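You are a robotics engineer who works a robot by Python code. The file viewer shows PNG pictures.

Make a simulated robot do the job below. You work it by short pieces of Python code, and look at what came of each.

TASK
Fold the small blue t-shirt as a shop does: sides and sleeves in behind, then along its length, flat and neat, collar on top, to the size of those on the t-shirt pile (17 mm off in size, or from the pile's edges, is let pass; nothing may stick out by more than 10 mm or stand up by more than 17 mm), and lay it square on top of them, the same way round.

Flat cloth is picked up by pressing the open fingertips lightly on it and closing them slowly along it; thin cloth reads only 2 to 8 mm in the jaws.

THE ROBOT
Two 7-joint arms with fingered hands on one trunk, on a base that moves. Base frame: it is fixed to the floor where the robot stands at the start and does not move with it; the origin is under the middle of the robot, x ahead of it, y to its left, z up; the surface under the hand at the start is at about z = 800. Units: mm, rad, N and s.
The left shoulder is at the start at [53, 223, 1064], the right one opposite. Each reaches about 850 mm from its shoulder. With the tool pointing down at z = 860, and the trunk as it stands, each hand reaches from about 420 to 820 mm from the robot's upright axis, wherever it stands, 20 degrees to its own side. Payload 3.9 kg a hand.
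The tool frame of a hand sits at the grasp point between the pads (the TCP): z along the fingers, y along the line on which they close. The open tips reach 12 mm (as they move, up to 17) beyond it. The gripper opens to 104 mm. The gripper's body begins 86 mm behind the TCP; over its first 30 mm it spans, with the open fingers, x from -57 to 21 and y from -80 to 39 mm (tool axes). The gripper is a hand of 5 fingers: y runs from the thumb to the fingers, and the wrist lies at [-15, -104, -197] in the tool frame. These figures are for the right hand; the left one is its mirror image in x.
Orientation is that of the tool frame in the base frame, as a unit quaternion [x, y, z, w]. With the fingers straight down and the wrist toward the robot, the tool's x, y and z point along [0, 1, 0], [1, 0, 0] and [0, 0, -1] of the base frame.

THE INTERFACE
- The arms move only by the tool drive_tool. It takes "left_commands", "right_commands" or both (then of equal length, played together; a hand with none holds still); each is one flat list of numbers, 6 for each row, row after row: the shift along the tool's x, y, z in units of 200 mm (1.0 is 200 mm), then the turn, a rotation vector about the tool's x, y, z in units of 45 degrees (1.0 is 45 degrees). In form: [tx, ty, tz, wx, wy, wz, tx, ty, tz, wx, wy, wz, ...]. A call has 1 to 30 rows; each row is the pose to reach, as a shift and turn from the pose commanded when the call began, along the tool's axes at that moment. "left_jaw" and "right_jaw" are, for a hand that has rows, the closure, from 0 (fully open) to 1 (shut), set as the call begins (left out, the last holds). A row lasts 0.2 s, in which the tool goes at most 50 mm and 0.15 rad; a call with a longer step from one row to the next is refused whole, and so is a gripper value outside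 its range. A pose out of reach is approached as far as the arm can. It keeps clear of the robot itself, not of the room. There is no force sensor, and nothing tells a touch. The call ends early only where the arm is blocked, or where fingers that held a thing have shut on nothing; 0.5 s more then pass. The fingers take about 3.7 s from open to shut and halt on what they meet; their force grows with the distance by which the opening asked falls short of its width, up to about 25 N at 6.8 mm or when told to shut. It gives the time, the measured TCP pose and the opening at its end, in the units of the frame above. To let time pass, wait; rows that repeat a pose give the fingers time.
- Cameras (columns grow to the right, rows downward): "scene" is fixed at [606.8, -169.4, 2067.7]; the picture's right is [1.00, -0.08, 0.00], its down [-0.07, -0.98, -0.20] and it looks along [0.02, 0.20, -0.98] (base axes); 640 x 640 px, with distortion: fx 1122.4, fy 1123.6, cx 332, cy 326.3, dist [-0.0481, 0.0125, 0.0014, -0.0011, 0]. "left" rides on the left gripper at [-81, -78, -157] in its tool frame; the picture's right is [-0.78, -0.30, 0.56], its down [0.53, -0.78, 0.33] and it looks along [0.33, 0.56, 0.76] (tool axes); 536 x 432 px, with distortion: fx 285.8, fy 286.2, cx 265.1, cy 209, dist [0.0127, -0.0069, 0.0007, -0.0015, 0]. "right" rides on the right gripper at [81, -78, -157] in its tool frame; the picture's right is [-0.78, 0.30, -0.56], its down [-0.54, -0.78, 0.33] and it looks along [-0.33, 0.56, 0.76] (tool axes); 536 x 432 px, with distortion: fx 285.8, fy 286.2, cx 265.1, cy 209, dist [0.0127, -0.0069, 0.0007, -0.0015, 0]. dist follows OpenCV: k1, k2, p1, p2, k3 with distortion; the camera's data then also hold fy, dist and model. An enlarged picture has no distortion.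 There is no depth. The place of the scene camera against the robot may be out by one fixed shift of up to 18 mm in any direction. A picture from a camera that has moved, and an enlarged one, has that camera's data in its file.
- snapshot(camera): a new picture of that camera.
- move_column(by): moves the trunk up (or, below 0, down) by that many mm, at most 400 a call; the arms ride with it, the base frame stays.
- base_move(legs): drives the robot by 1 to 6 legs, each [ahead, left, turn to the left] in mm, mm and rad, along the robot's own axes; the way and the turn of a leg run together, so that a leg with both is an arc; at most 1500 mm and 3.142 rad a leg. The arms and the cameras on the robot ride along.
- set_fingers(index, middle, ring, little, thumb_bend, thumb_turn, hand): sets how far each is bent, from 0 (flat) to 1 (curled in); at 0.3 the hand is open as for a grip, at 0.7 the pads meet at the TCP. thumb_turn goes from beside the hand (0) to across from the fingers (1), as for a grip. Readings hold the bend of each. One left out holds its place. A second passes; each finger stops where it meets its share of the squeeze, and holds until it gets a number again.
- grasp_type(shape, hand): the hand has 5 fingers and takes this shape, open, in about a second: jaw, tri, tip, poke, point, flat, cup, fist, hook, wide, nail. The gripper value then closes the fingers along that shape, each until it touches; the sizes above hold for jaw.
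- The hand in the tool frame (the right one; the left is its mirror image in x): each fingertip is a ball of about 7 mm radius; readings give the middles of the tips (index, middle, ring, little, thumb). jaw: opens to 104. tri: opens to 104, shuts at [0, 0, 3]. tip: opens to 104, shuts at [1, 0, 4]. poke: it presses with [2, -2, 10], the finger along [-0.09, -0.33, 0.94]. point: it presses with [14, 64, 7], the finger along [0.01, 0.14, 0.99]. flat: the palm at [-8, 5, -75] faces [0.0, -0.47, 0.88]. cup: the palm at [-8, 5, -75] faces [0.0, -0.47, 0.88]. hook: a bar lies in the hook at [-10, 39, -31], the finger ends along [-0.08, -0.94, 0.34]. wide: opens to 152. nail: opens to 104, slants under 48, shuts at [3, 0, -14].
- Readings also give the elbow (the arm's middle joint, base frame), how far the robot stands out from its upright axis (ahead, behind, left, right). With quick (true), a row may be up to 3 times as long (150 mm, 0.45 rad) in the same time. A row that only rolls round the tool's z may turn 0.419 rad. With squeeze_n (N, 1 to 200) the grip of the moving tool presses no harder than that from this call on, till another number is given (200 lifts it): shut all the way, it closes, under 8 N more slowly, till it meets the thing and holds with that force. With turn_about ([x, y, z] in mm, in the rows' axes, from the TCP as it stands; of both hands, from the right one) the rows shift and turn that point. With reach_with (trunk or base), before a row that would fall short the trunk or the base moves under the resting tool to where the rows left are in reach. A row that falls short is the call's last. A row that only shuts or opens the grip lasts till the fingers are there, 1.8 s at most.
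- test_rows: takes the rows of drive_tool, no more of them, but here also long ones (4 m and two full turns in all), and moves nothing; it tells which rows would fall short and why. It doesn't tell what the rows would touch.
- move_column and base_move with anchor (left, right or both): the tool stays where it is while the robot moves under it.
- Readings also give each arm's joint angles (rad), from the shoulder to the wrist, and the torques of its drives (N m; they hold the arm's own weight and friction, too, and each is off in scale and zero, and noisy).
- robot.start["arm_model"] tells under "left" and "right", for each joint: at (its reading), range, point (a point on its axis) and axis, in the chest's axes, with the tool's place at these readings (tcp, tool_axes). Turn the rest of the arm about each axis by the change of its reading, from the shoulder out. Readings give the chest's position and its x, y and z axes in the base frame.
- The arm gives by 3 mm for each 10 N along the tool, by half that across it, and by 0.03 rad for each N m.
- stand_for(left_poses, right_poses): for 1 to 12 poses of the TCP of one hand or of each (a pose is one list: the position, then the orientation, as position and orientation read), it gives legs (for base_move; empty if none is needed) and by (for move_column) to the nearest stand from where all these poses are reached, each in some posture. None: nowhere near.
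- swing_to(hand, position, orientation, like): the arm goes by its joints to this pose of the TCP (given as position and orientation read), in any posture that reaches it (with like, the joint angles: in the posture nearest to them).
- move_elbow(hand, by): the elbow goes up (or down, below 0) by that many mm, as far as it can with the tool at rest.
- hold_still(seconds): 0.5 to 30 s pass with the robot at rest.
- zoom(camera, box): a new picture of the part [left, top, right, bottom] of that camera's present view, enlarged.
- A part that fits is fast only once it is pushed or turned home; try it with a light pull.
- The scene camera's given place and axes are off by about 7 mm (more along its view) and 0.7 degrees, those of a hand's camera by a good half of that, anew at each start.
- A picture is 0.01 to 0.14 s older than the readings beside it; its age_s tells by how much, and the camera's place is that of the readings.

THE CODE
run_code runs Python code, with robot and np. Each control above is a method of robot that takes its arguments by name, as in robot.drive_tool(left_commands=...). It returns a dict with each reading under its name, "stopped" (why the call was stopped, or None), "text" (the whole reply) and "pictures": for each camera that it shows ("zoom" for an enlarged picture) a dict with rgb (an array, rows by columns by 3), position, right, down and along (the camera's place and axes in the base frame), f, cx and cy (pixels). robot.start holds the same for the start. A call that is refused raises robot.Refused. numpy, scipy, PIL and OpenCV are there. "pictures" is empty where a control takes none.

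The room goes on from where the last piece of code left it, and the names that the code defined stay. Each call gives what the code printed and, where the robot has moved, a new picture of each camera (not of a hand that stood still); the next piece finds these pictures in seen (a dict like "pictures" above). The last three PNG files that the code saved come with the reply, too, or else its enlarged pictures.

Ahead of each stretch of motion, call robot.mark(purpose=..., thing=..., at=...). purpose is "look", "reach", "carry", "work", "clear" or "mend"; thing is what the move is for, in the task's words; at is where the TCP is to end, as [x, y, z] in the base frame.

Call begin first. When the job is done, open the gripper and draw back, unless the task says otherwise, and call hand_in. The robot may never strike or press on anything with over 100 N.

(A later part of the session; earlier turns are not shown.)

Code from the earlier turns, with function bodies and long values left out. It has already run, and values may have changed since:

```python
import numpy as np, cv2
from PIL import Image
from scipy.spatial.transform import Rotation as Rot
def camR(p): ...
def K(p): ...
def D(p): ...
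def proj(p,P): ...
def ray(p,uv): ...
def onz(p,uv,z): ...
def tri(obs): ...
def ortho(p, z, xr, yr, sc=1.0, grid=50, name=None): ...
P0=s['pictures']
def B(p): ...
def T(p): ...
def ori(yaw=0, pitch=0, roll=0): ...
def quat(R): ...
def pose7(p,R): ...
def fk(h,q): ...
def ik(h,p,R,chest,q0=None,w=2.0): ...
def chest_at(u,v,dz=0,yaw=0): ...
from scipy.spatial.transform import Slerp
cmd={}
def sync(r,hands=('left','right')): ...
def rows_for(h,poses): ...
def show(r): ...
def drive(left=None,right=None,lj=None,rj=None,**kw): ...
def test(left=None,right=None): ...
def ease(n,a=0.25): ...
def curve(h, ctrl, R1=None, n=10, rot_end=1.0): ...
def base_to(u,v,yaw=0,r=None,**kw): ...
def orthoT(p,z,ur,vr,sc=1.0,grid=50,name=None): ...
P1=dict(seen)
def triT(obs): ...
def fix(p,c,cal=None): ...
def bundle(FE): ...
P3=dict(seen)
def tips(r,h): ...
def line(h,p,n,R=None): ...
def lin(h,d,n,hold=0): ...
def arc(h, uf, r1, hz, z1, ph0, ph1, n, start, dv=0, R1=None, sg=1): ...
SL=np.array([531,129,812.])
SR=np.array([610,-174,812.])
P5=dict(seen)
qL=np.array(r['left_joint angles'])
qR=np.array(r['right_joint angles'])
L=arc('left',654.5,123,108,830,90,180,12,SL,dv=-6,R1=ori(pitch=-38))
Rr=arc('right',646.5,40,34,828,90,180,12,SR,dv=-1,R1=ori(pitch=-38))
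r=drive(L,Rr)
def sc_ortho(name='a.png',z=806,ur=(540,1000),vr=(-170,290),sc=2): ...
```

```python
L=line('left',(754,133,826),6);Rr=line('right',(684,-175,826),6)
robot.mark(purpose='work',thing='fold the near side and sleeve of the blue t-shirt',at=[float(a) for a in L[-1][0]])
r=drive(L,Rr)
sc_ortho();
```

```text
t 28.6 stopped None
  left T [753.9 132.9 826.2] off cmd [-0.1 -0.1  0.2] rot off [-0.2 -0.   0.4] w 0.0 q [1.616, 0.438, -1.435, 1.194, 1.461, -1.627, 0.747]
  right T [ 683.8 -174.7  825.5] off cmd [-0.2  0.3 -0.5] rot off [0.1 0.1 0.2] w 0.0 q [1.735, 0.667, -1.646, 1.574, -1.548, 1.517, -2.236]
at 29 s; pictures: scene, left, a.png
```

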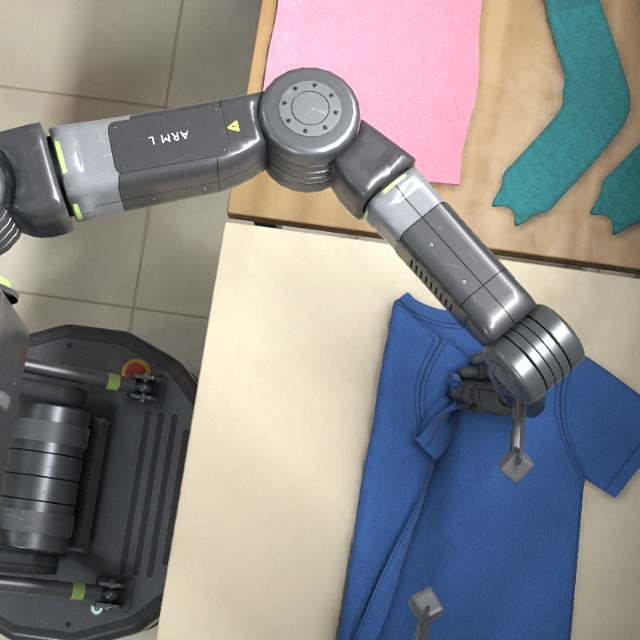

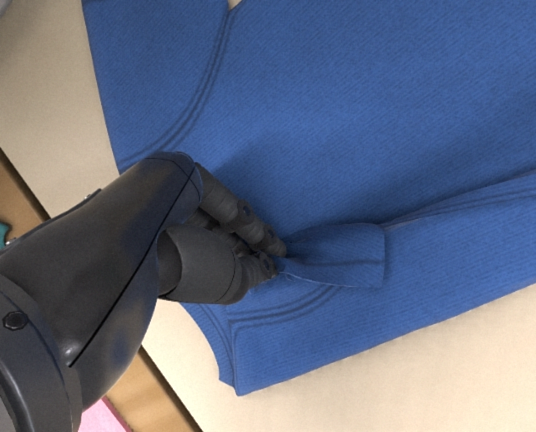

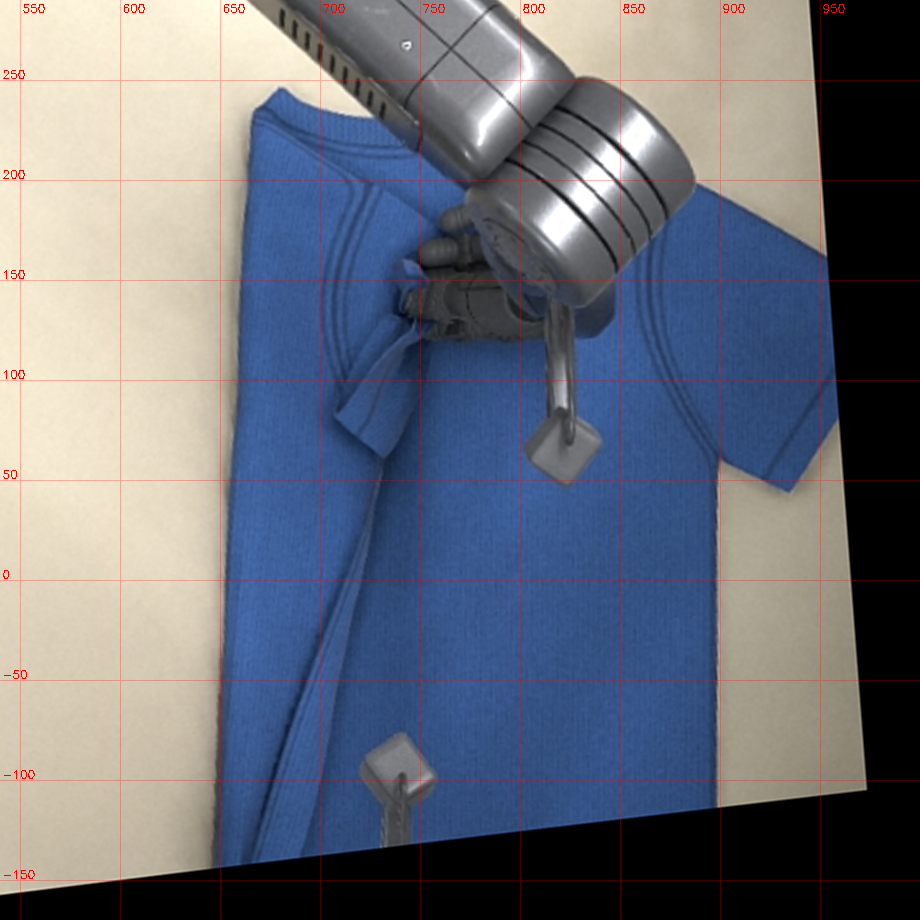

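```python
robot.mark(purpose='mend',thing='near side fold of the blue t-shirt',at=[float(a) for a in B((655,134,903))])
L=curve('left',[(745,133,875),(700,134,905),(650,134,903)],ori(pitch=-15),n=9)
Rr=curve('right',[(680,-175,838),(668,-175,842)],ori(pitch=-30),n=9)
r=drive(L,Rr)
sc_ortho();
```

```text
t 31.1 stopped None
  left T [649.6 134.5 903.2] off cmd [-0.4  0.5  0.2] rot off [ 0.  -0.   0.1] w 0.0 q [1.723, 0.764, -1.379, 2.061, 1.292, -1.632, 1.264]
  right T [ 668.1 -174.8  841.8] off cmd [ 0.1  0.2 -0.2] rot off [ 0.1  0.  -0.1] w 0.0 q [1.789, 0.756, -1.658, 1.784, -1.634, 1.457, -2.112]
at 31 s; pictures: scene, right, left, a.png
```

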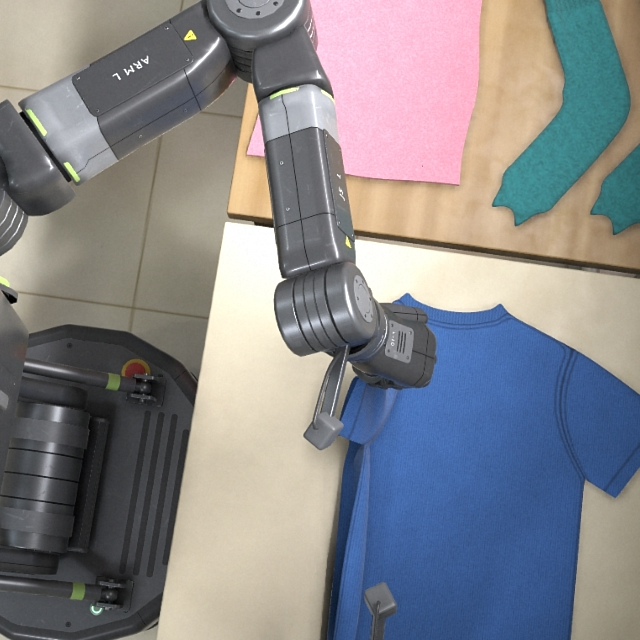

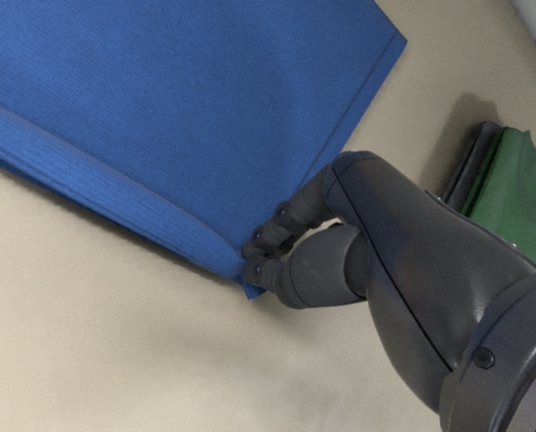

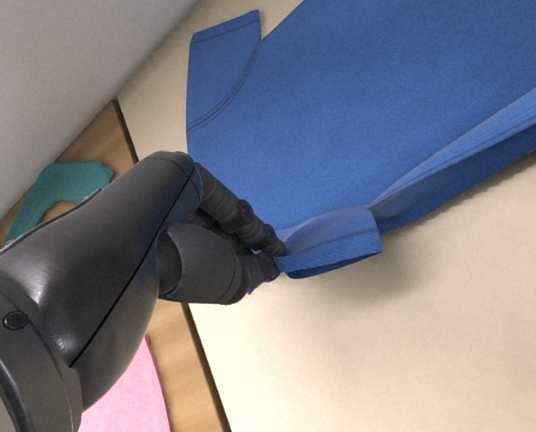

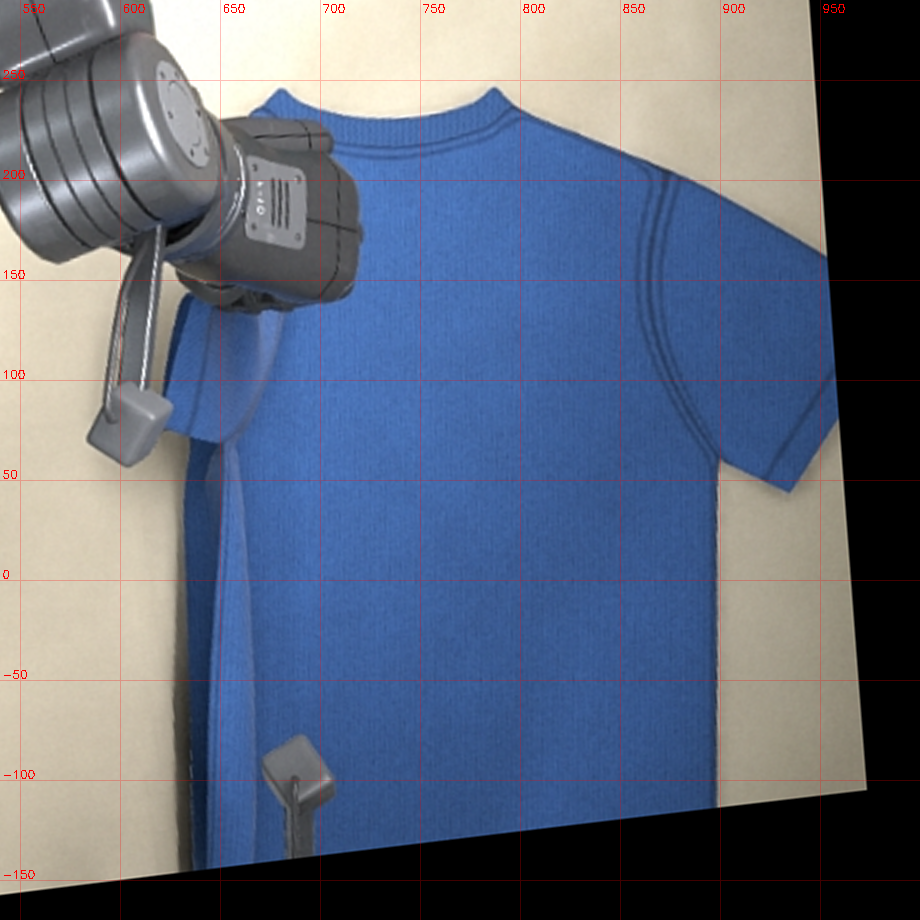

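```python
print({h:np.round(T(cmd[h][0]),1) for h in cmd})
L=curve('left',[(700,136,892),(735,138,862),(745,139,832)],ori(pitch=-45),n=11)
Rr=curve('right',[(678,-175,838),(684,-175,828)],ori(pitch=-45),n=11)
robot.mark(purpose='work',thing='fold the near side and sleeve of the blue t-shirt',at=[float(a) for a in L[-1][0]])
r=drive(L,Rr)
sc_ortho();
```

```text
{'left': array([650., 134., 903.]), 'right': array([ 668., -175.,  842.])}
t 33.9 stopped None
  left T [744.7 138.8 832.1] off cmd [-0.3 -0.2  0.1] rot off [-0.1 -0.1  0.2] w 0.0 q [1.627, 0.401, -1.438, 1.084, 1.538, -1.717, 0.686]
  right T [ 684.2 -175.2  828. ] off cmd [ 0.2 -0.2 -0. ] rot off [-0.2  0.3  0.1] w 0.0 q [1.735, 0.614, -1.655, 1.449, -1.45, 1.585, -2.313]
at 34 s; pictures: scene, right, left, a.png
```

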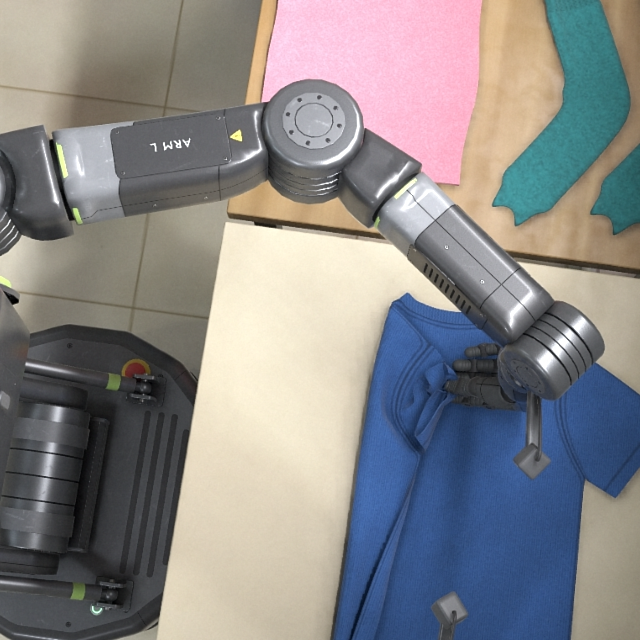

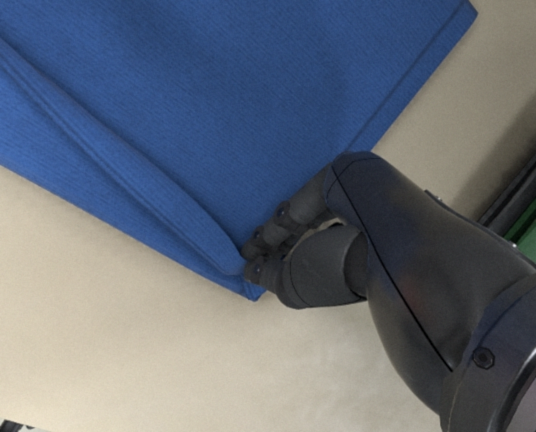

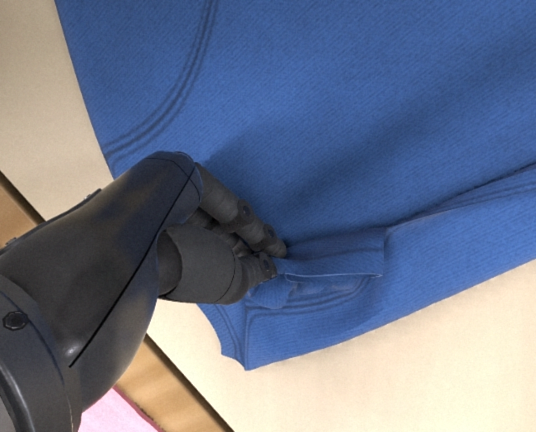

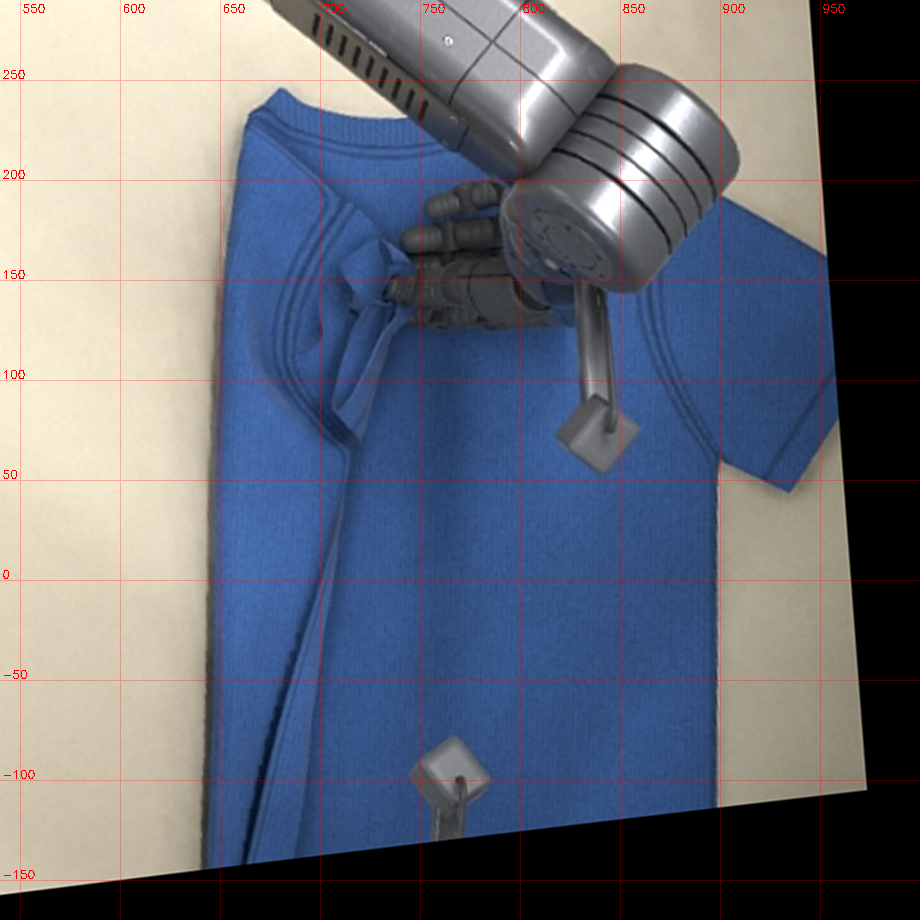

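```python
L=line('left',(757,139,831),6,ori(pitch=-30));Rr=line('right',(696,-175,828),6,ori(pitch=-30))
robot.mark(purpose='clear',thing='near side of the blue t-shirt',at=[float(a) for a in L[-1][0]])
r=drive(L,Rr,lj=0.72,rj=0.72)
sc_ortho();
```

```text
t 35.5 stopped None
  left T [757.2 138.5 831. ] off cmd [ 0.2 -0.5 -0. ] rot off [-0.1 -0.   0.2] w 29.5 q [1.635, 0.518, -1.459, 1.354, 1.393, -1.536, 0.831]
  right T [ 695.9 -174.8  828.4] off cmd [-0.1  0.2  0.4] rot off [0.2 0.1 0.1] w 28.6 q [1.758, 0.705, -1.658, 1.662, -1.648, 1.433, -2.178]
at 36 s; pictures: scene, right, left, a.png
```

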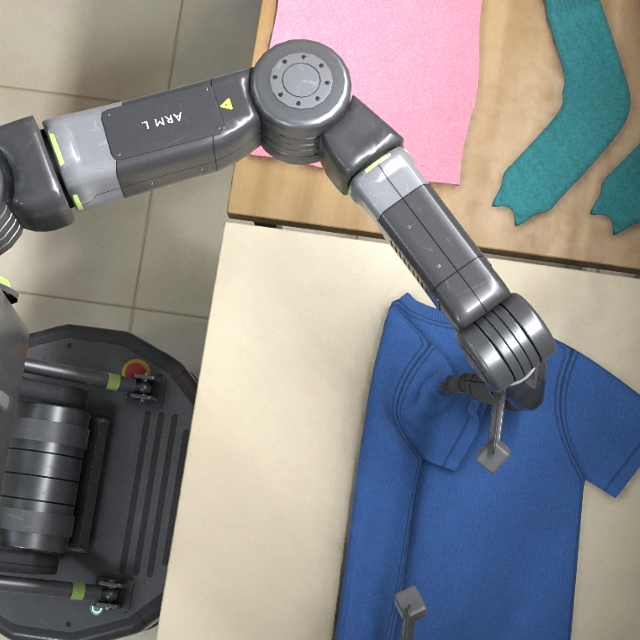

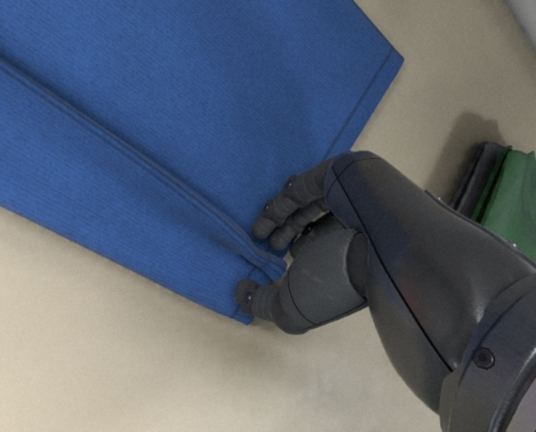

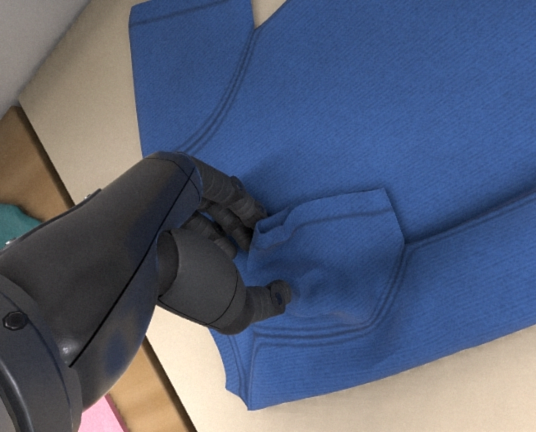

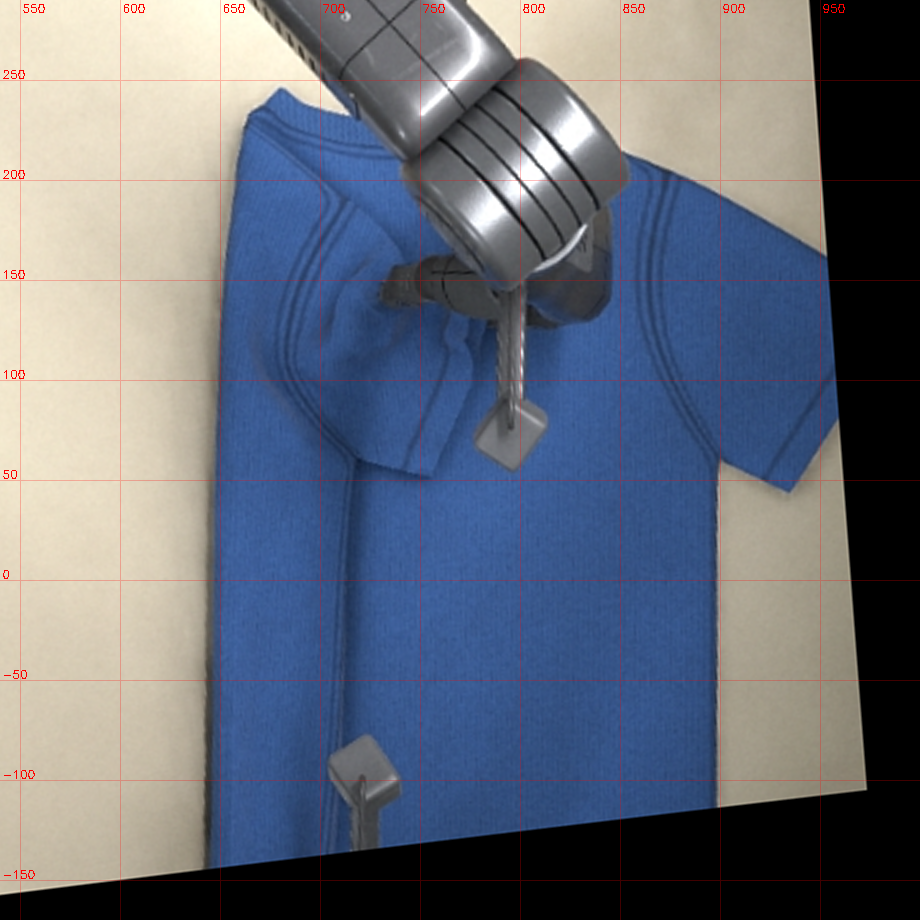

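```python
L=curve('left',[(815,139,836),(860,125,890),(935,105,890),(938,103,850)],ori(yaw=-28),n=13)
Rr=curve('right',[(750,-175,833),(790,-177,880),(875,-178,880),(878,-178,845)],ori(),n=13)
test(L,Rr)
robot.mark(purpose='reach',thing='far sleeve and hem corner of the blue t-shirt',at=[float(a) for a in L[-1][0]])
r=drive(L,Rr,lj=0.62,rj=0.62)
P6=dict(seen)
sc_ortho();
pl=robot.snapshot(camera='left')['pictures']['left'];pr=robot.snapshot(camera='right')['pictures']['right']
orthoT(fix(pl,'left'),804,(850,1050),(0,200),4,grid=20,name='b.png')
orthoT(fix(pr,'right'),803,(760,1000),(-280,-80),4,grid=20,name='c.png');
```

```text
every row is in reach
left fingertips at the last pose, as now bent (base frame): [[952.0, -103.0, 846.0], [964.0, -90.0, 846.0], [974.0, -78.0, 850.0], [986.0, -67.0, 862.0], [922.0, -70.0, 847.0]]
right fingertips at the last pose, as now bent (base frame): [[848.0, -346.0, 841.0], [845.0, -363.0, 841.0], [842.0, -380.0, 844.0], [841.0, -395.0, 857.0], [803.0, -343.0, 842.0]]
t 39.0 stopped None
  left T [938.9 102.5 849.9] off cmd [ 0.9 -0.5 -0.1] rot off [-0.1  0.2  0. ] w 38.8 q [1.609, 0.257, -1.316, 0.742, 1.342, -0.991, -0.026]
  right T [ 878.1 -177.9  844.7] off cmd [ 0.1  0.1 -0.3] rot off [ 0.   0.2 -0.1] w 37.1 q [1.742, 0.562, -1.67, 1.319, -2.028, 1.04, -2.234]
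at 39 s; pictures: scene, right, left, a.png, b.png, c.png
```

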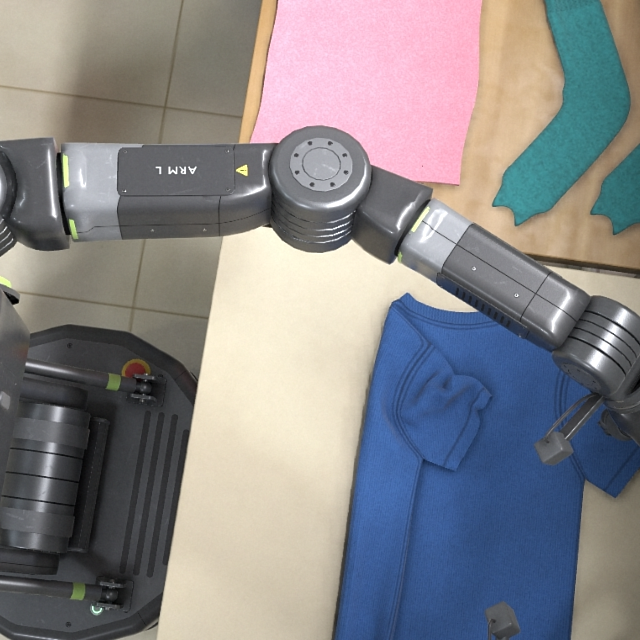

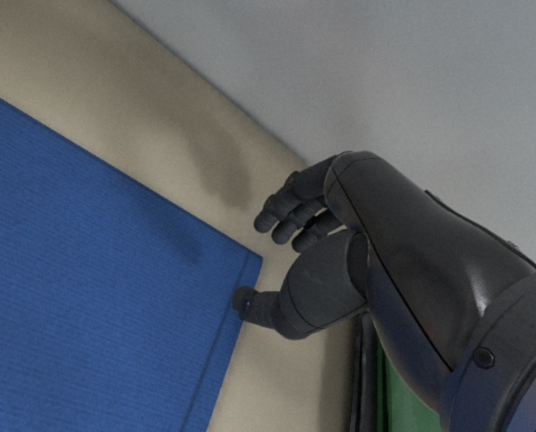

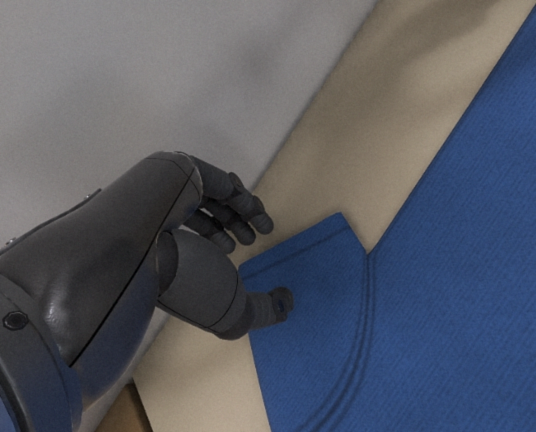

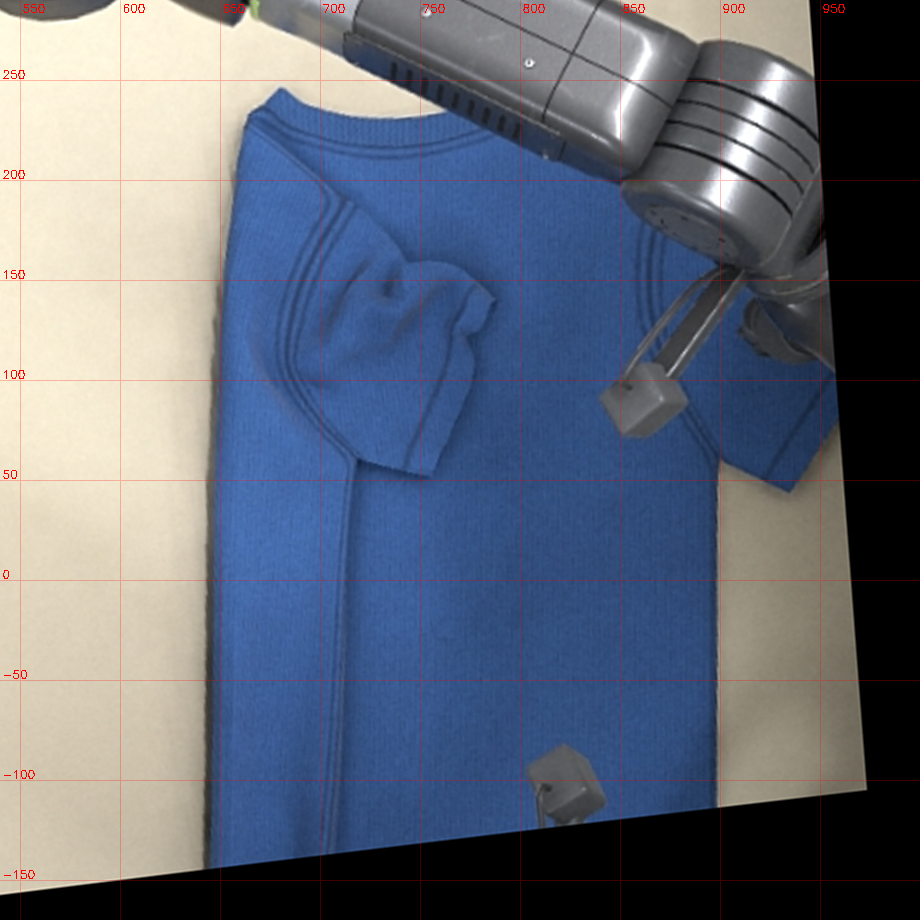

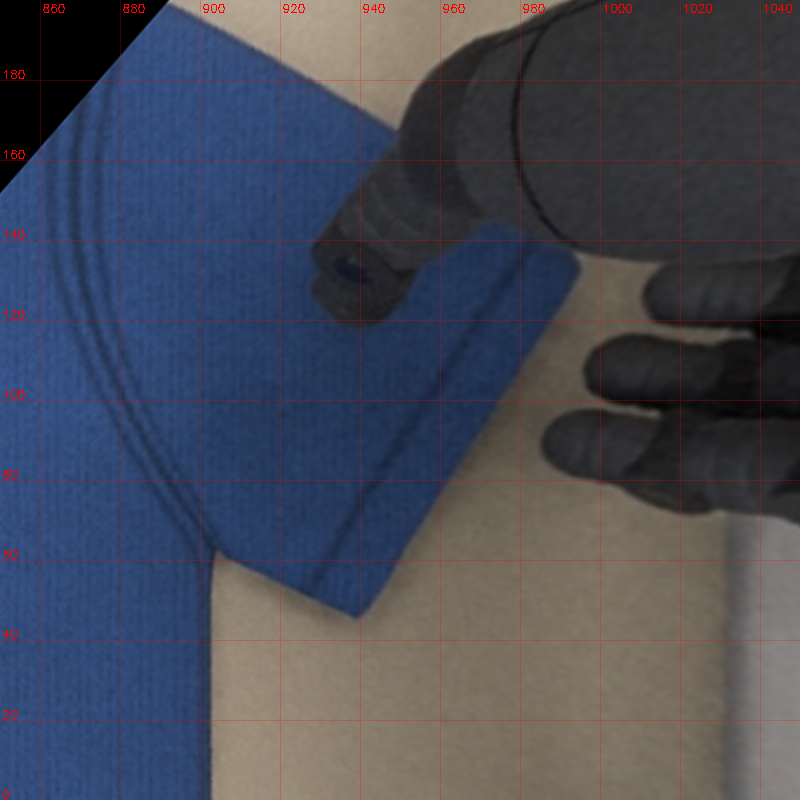

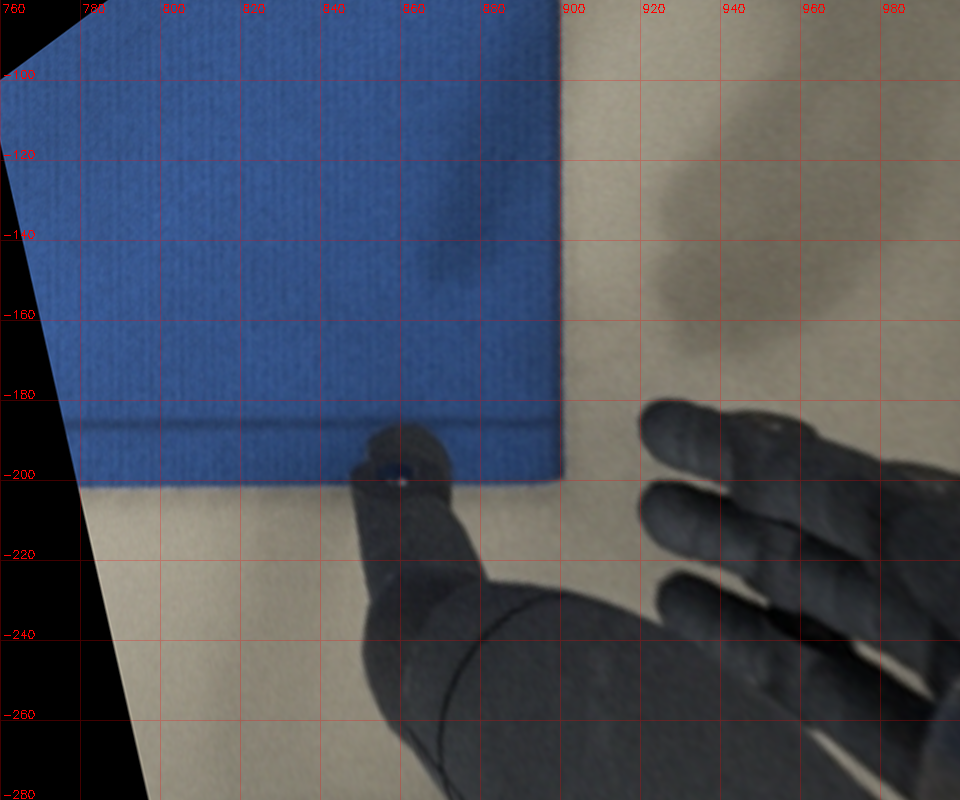

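```python
zs=robot.zoom(camera='scene',box=[350,285,540,475])['pictures']['zoom']
g=zs['rgb'].astype(float);b=g[...,2];lo,hi=np.percentile(b[g[...,2]>g[...,0]+30],[0.5,99.8])
Image.fromarray(np.clip((cv2.GaussianBlur(b,(0,0),1.5)-lo)/(hi-lo)*255,0,255).astype(np.uint8)).save('a.png')
Image.fromarray(zs['rgb']).save('b.png')
import os;print(sorted(os.listdir('.'))[-40:])
```

```text
['.link', '.mark', '.new', '.shown', 'a.png', 'b.png', 'c.png', 'now.json', 'o_left.png', 'o_right.png', 'o_scene.png', 'pics', 'printed.txt']
at 39 s; pictures: a.png, b.png
```

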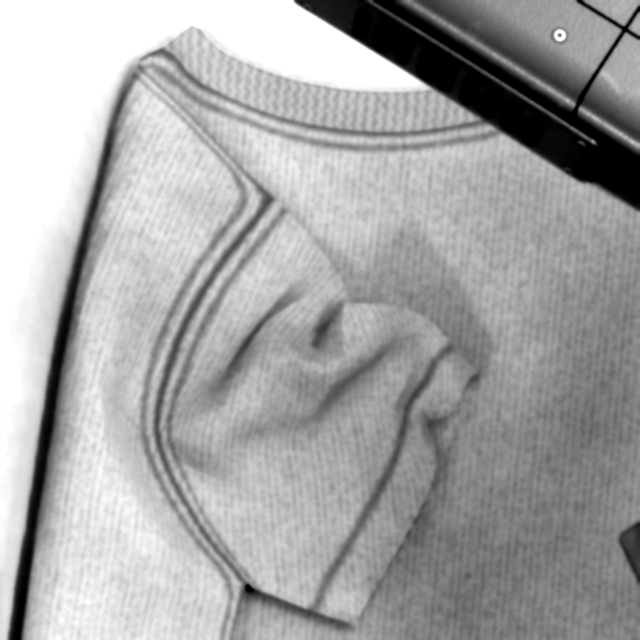

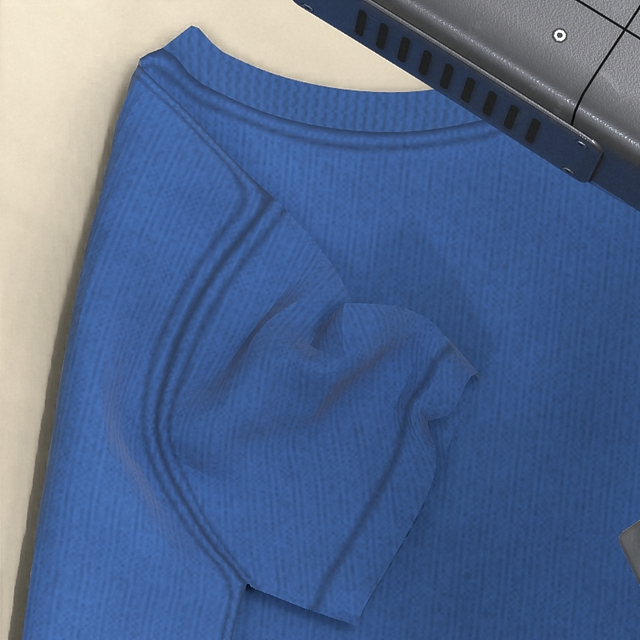

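```python
HIST=[]
yv=np.array([np.cos(np.radians(-28)),np.sin(np.radians(-28)),0])
th=np.array([692,166,0.]);p1=th+26*yv+[0,0,815.3]
L=curve('left',[(900,110,885),(p1[0]+10,p1[1]-3,895),(p1[0],p1[1],870),p1],ori(yaw=-28,pitch=5.8),n=13)
robot.mark(purpose='mend',thing='smooth the near sleeve of the blue t-shirt',at=[float(a) for a in L[-1][0]])
r=drive(L)
p2=th+56*yv+[0,0,814.8]
sl=Slerp([0,1],Rot.from_matrix([cmd['left'][1],ori(yaw=-28,pitch=3.2)]))
L=[(B(p1+(p2-p1)*min(1,(i+1)/10)),sl(min(1,(i+1)/10)**0.7).as_matrix()) for i in range(11)]
robot.mark(purpose='mend',thing='smooth the near sleeve of the blue t-shirt',at=[float(a) for a in L[-1][0]])
r=drive(L,lj=0.05)
```

```text
t 41.9 stopped None
  left T [714.8 153.8 817.7] off cmd [-0.2  0.   2.4] rot off [-0.1 -0.  -0. ] w 39.1 q [1.428, 0.972, -1.415, 2.039, 0.916, -0.955, 0.721]
  right T [ 877.5 -177.2  845.6] off cmd [-0.5  0.8  0.6] rot off [-0.1  0.1 -0.1] w 37.1 q [1.74, 0.559, -1.67, 1.312, -2.026, 1.038, -2.239]
t 44.5 stopped None
  left T [741.1 139.7 815.7] off cmd [-0.3  0.   0.9] rot off [ 0.1 -0.1  0.1] w 88.9 q [1.461, 0.866, -1.417, 1.906, 0.991, -0.995, 0.66]
  right T [ 877.9 -177.2  844.9] off cmd [-0.1  0.8 -0.1] rot off [ 0.   0.2 -0.1] w 37.1 q [1.74, 0.559, -1.67, 1.314, -2.026, 1.038, -2.238]
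at 45 s; pictures: scene, left
```

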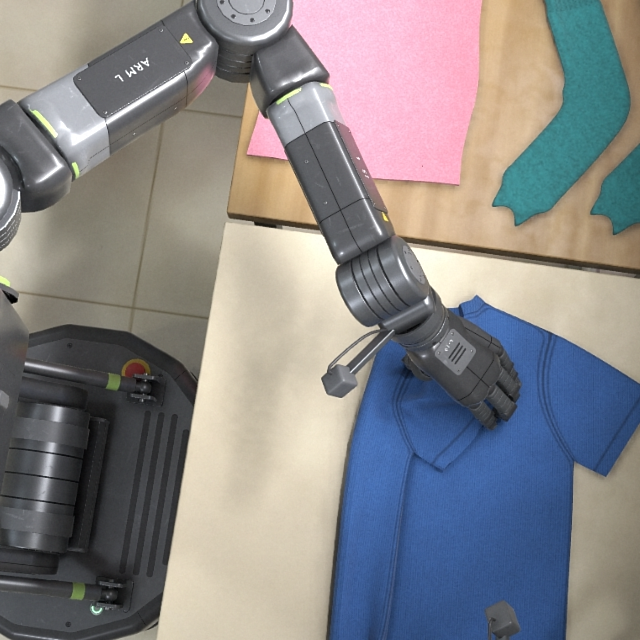

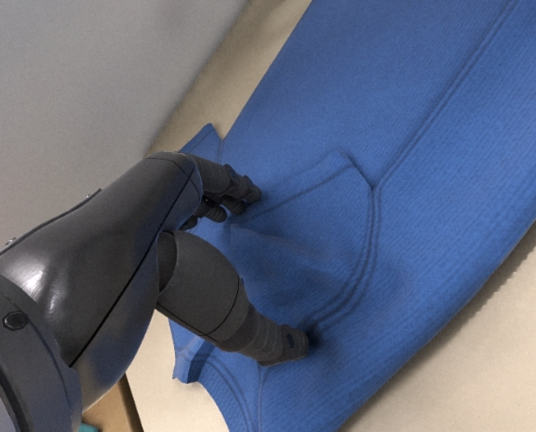

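```python
HIST.append(dict(seen))
L=curve('left',[(742,140,870),(820,135,905),(925,130,890)],ori(yaw=-24),n=10)
robot.mark(purpose='reach',thing='far sleeve of the blue t-shirt',at=[float(a) for a in L[-1][0]])
r=drive(L,lj=0.62)
sc_ortho();
orthoT(fix(HIST[-1]['left'],'left'),806,(600,1000),(-100,300),2,name='b.png');
```

```text
t 47.6 stopped None
  left T [924.9 129.3 890.2] off cmd [-0.1 -0.7  0.2] rot off [-0.1 -0.1  0.3] w 39.8 q [1.665, 0.372, -1.342, 0.911, 1.332, -1.056, 0.115]
  right T [ 877.9 -177.5  845. ] off cmd [-0.1  0.5 -0. ] rot off [ 0.   0.2 -0.1] w 37.1 q [1.738, 0.56, -1.67, 1.316, -2.03, 1.037, -2.236]
at 48 s; pictures: scene, left, a.png, b.png
```

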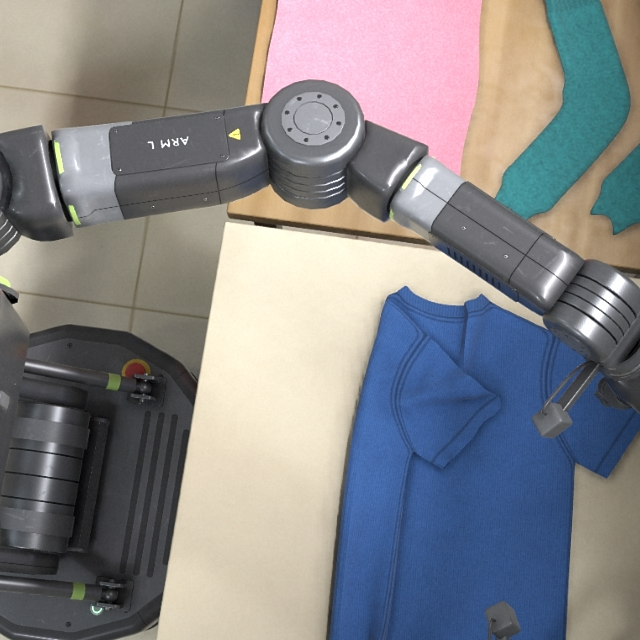

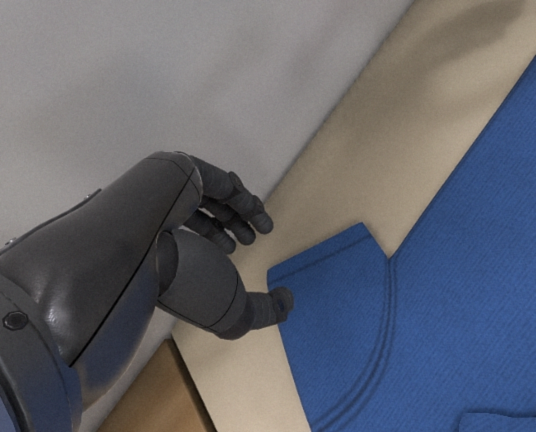

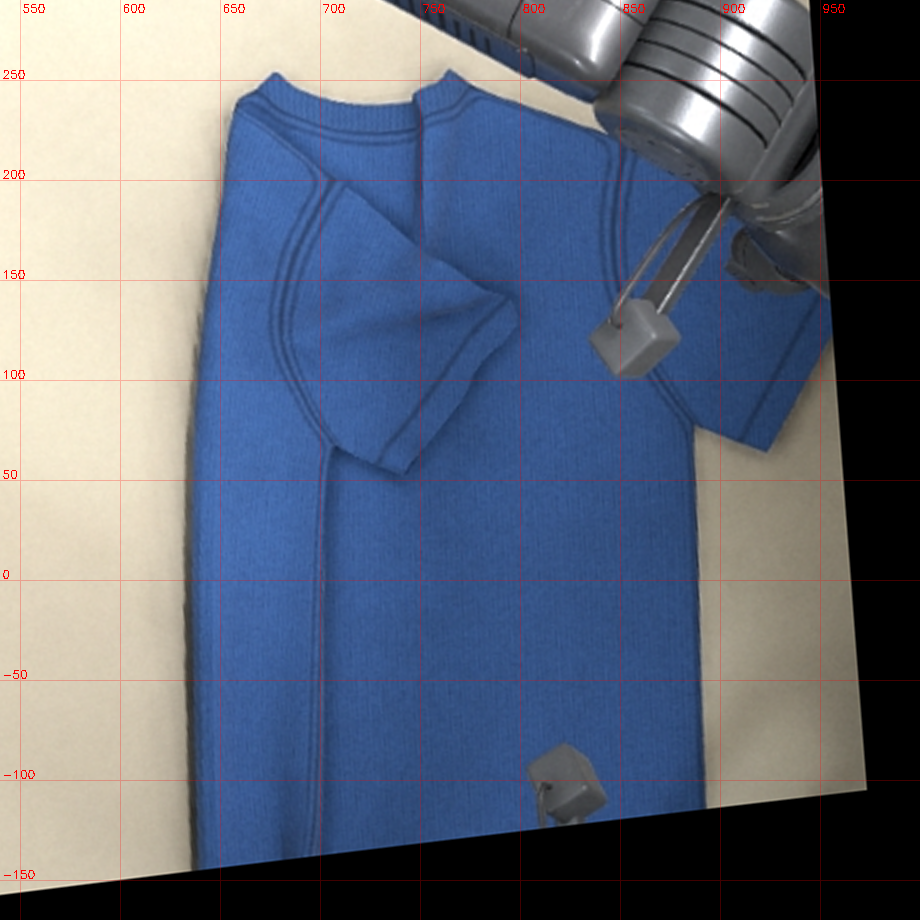

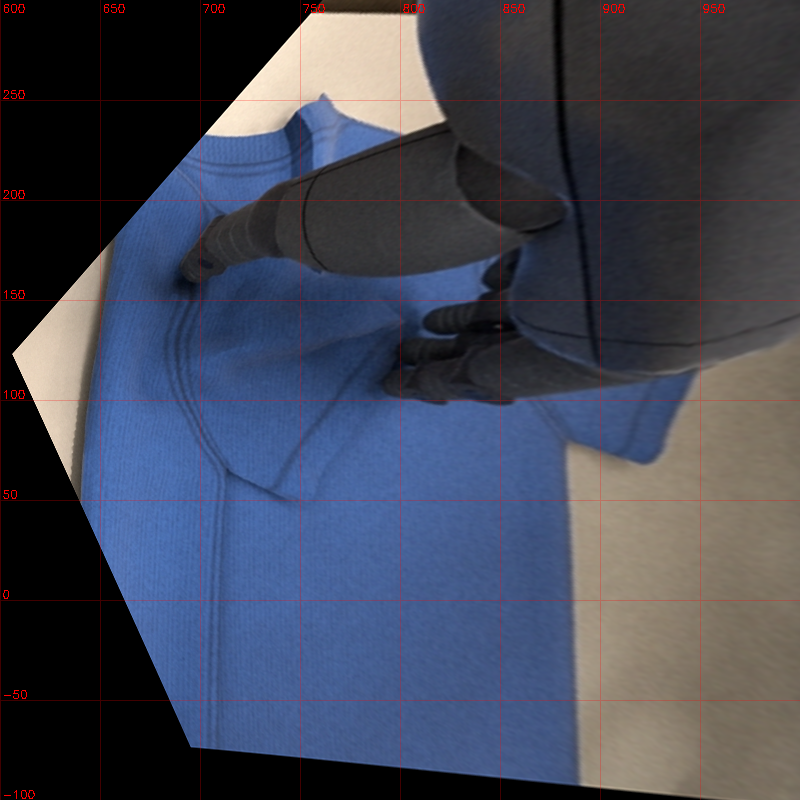

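```python
pl=robot.snapshot(camera='left')['pictures']['left'];pr=robot.snapshot(camera='right')['pictures']['right']
orthoT(fix(pl,'left'),804,(820,1040),(20,240),4,grid=20,name='b.png')
orthoT(fix(pr,'right'),803,(760,1000),(-280,-80),4,grid=20,name='c.png')
print(r['left_fingertips'],r['right_fingertips'])
```

```text
[[-6.1, 27.7, 3.6], [10.5, 27.0, 3.5], [26.9, 26.4, 1.0], [43.2, 30.1, -12.2], [-0.7, -26.9, 2.9]] [[6.2, 27.2, 3.1], [-12.0, 26.6, 3.7], [-28.3, 27.8, 1.2], [-42.8, 29.8, -12.0], [-0.3, -27.7, 3.9]]
at 48 s; pictures: b.png, c.png
```

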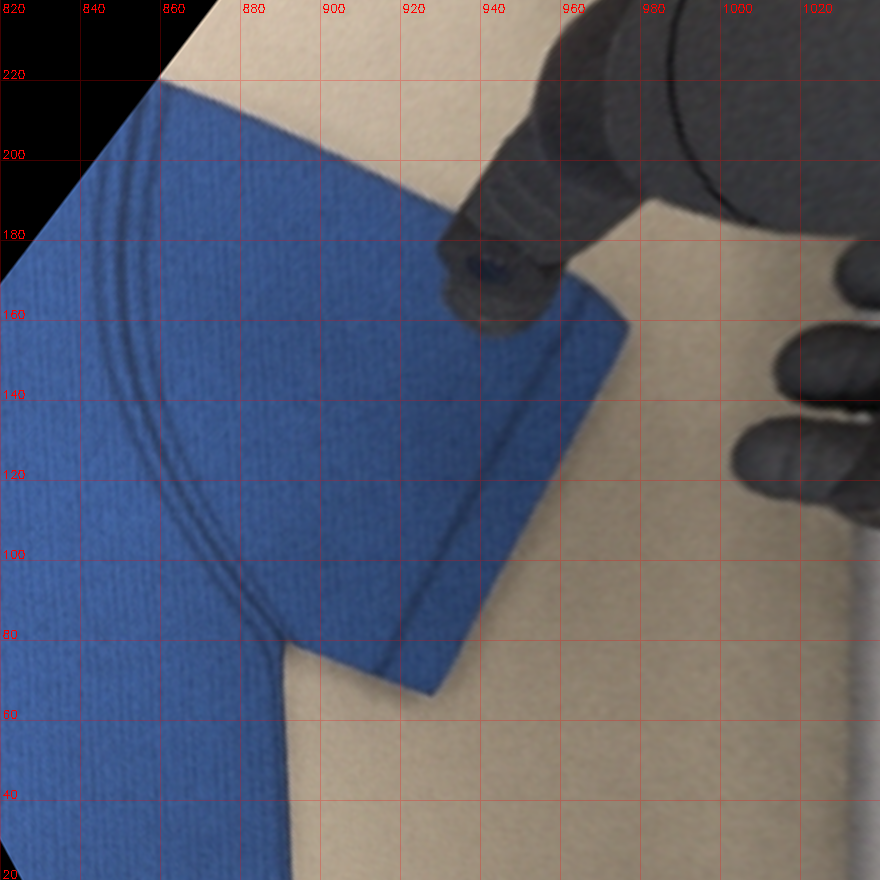

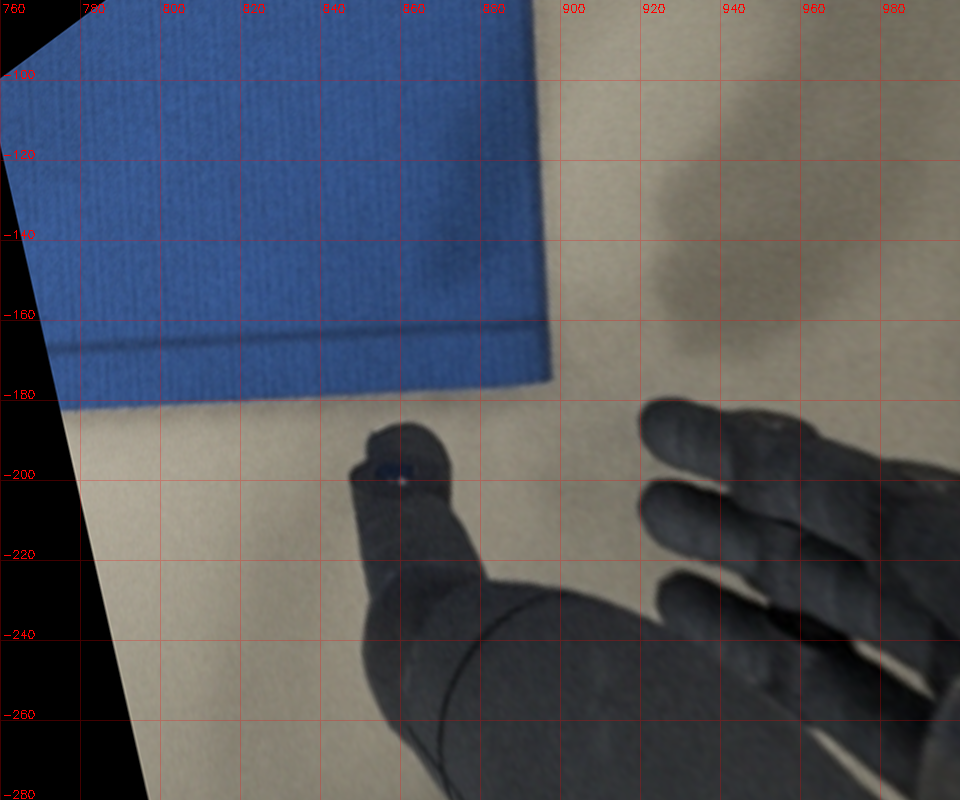

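```python
L=curve('left',[(941,124.5,870),(941,124.5,840),(941,124.5,811.3)],ori(yaw=-28),n=8)
Rr=curve('right',[(881,-154,845),(881,-154,830),(881,-154,811.3)],ori(),n=8)
robot.mark(purpose='reach',thing='far sleeve and hem corner of the blue t-shirt',at=[float(a) for a in L[-1][0]])
r=drive(L,Rr)
HIST.append({c:robot.snapshot(camera=c)['pictures'][c] for c in('left','right')})
Image.fromarray(np.hstack([HIST[-1]['left']['rgb'],HIST[-1]['right']['rgb']])).save('b.png')
```

```text
t 49.7 stopped None
  left T [941.5 124.2 812.8] off cmd [ 0.5 -0.3  1.5] rot off [-0.   0.1 -0.1] w 40.0 q [1.543, 0.265, -1.3, 0.686, 1.354, -0.932, -0.108]
  right T [ 881.2 -153.5  813. ] off cmd [0.2 0.5 1.7] rot off [ 0.   0.2 -0.2] w 37.3 q [1.684, 0.492, -1.689, 1.267, -2.08, 1.0, -2.182]
at 50 s; pictures: scene, right, left, b.png
```

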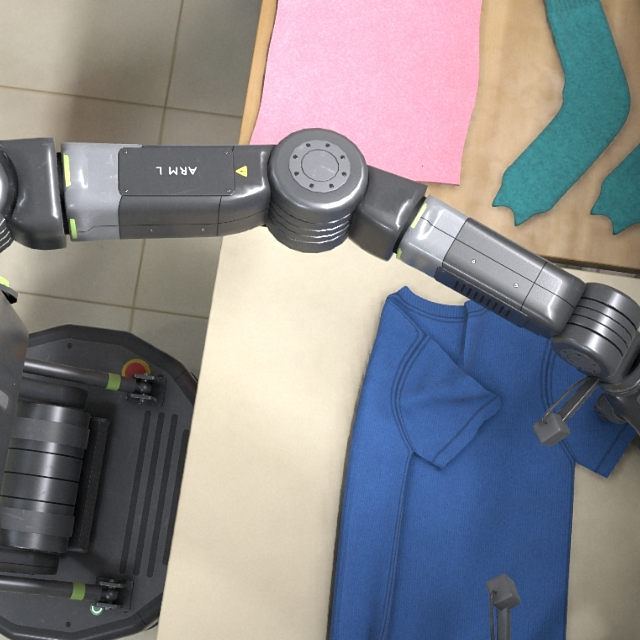

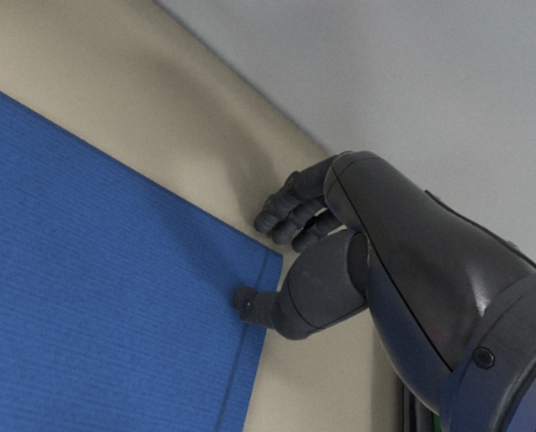

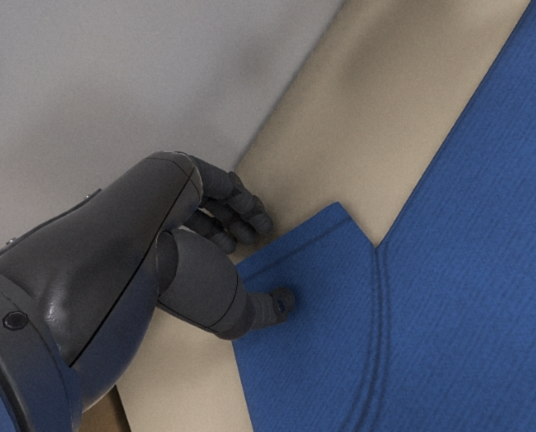

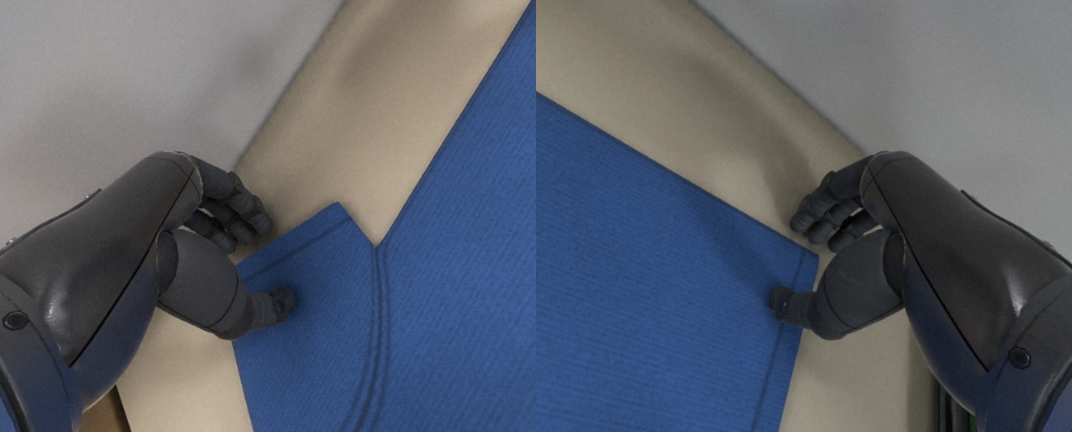

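```python
robot.mark(purpose='reach',thing='far sleeve and hem corner of the blue t-shirt',at=[float(a) for a in B((941,124.5,811))])
r=drive(lin('left',(0,0,-0.5),5,4),lin('right',(-13,-3,-0.5),5,4),lj=1,rj=1,squeeze_n=12)
print(r['left_fingertips'],r['right_fingertips'])
def close_views(name='b.png'):
    a=robot.zoom(camera='left',box=[200,170,380,350])['pictures']['zoom'];b=robot.zoom(camera='right',box=[156,170,336,350])['pictures']['zoom']
    Image.fromarray(np.hstack([a['rgb'],b['rgb']])).save(name);return a,b
sc_ortho();close_views();
```

```text
t 51.9 stopped None
  left T [941.8 124.  813.4] off cmd [ 0.8 -0.5  2.6] rot off [-0.   0.1 -0.1] w 0.0 q [1.545, 0.262, -1.299, 0.679, 1.356, -0.932, -0.112]
  right T [ 868.  -156.3  813.5] off cmd [0.  0.7 2.7] rot off [-0.1  0.2 -0.2] w 0.0 q [1.688, 0.529, -1.693, 1.34, -2.101, 1.016, -2.143]
[[-5.6, 3.5, 4.4], [10.6, 2.7, 5.0], [27.9, 0.1, 0.8], [42.0, 1.9, -12.2], [-0.7, -11.7, 3.6]] [[7.4, 5.1, 5.0], [-10.7, 3.4, 5.3], [-29.2, 0.1, 0.5], [-43.2, 1.5, -12.6], [0.9, -7.8, 3.9]]
at 52 s; pictures: scene, right, left, a.png, b.png
```

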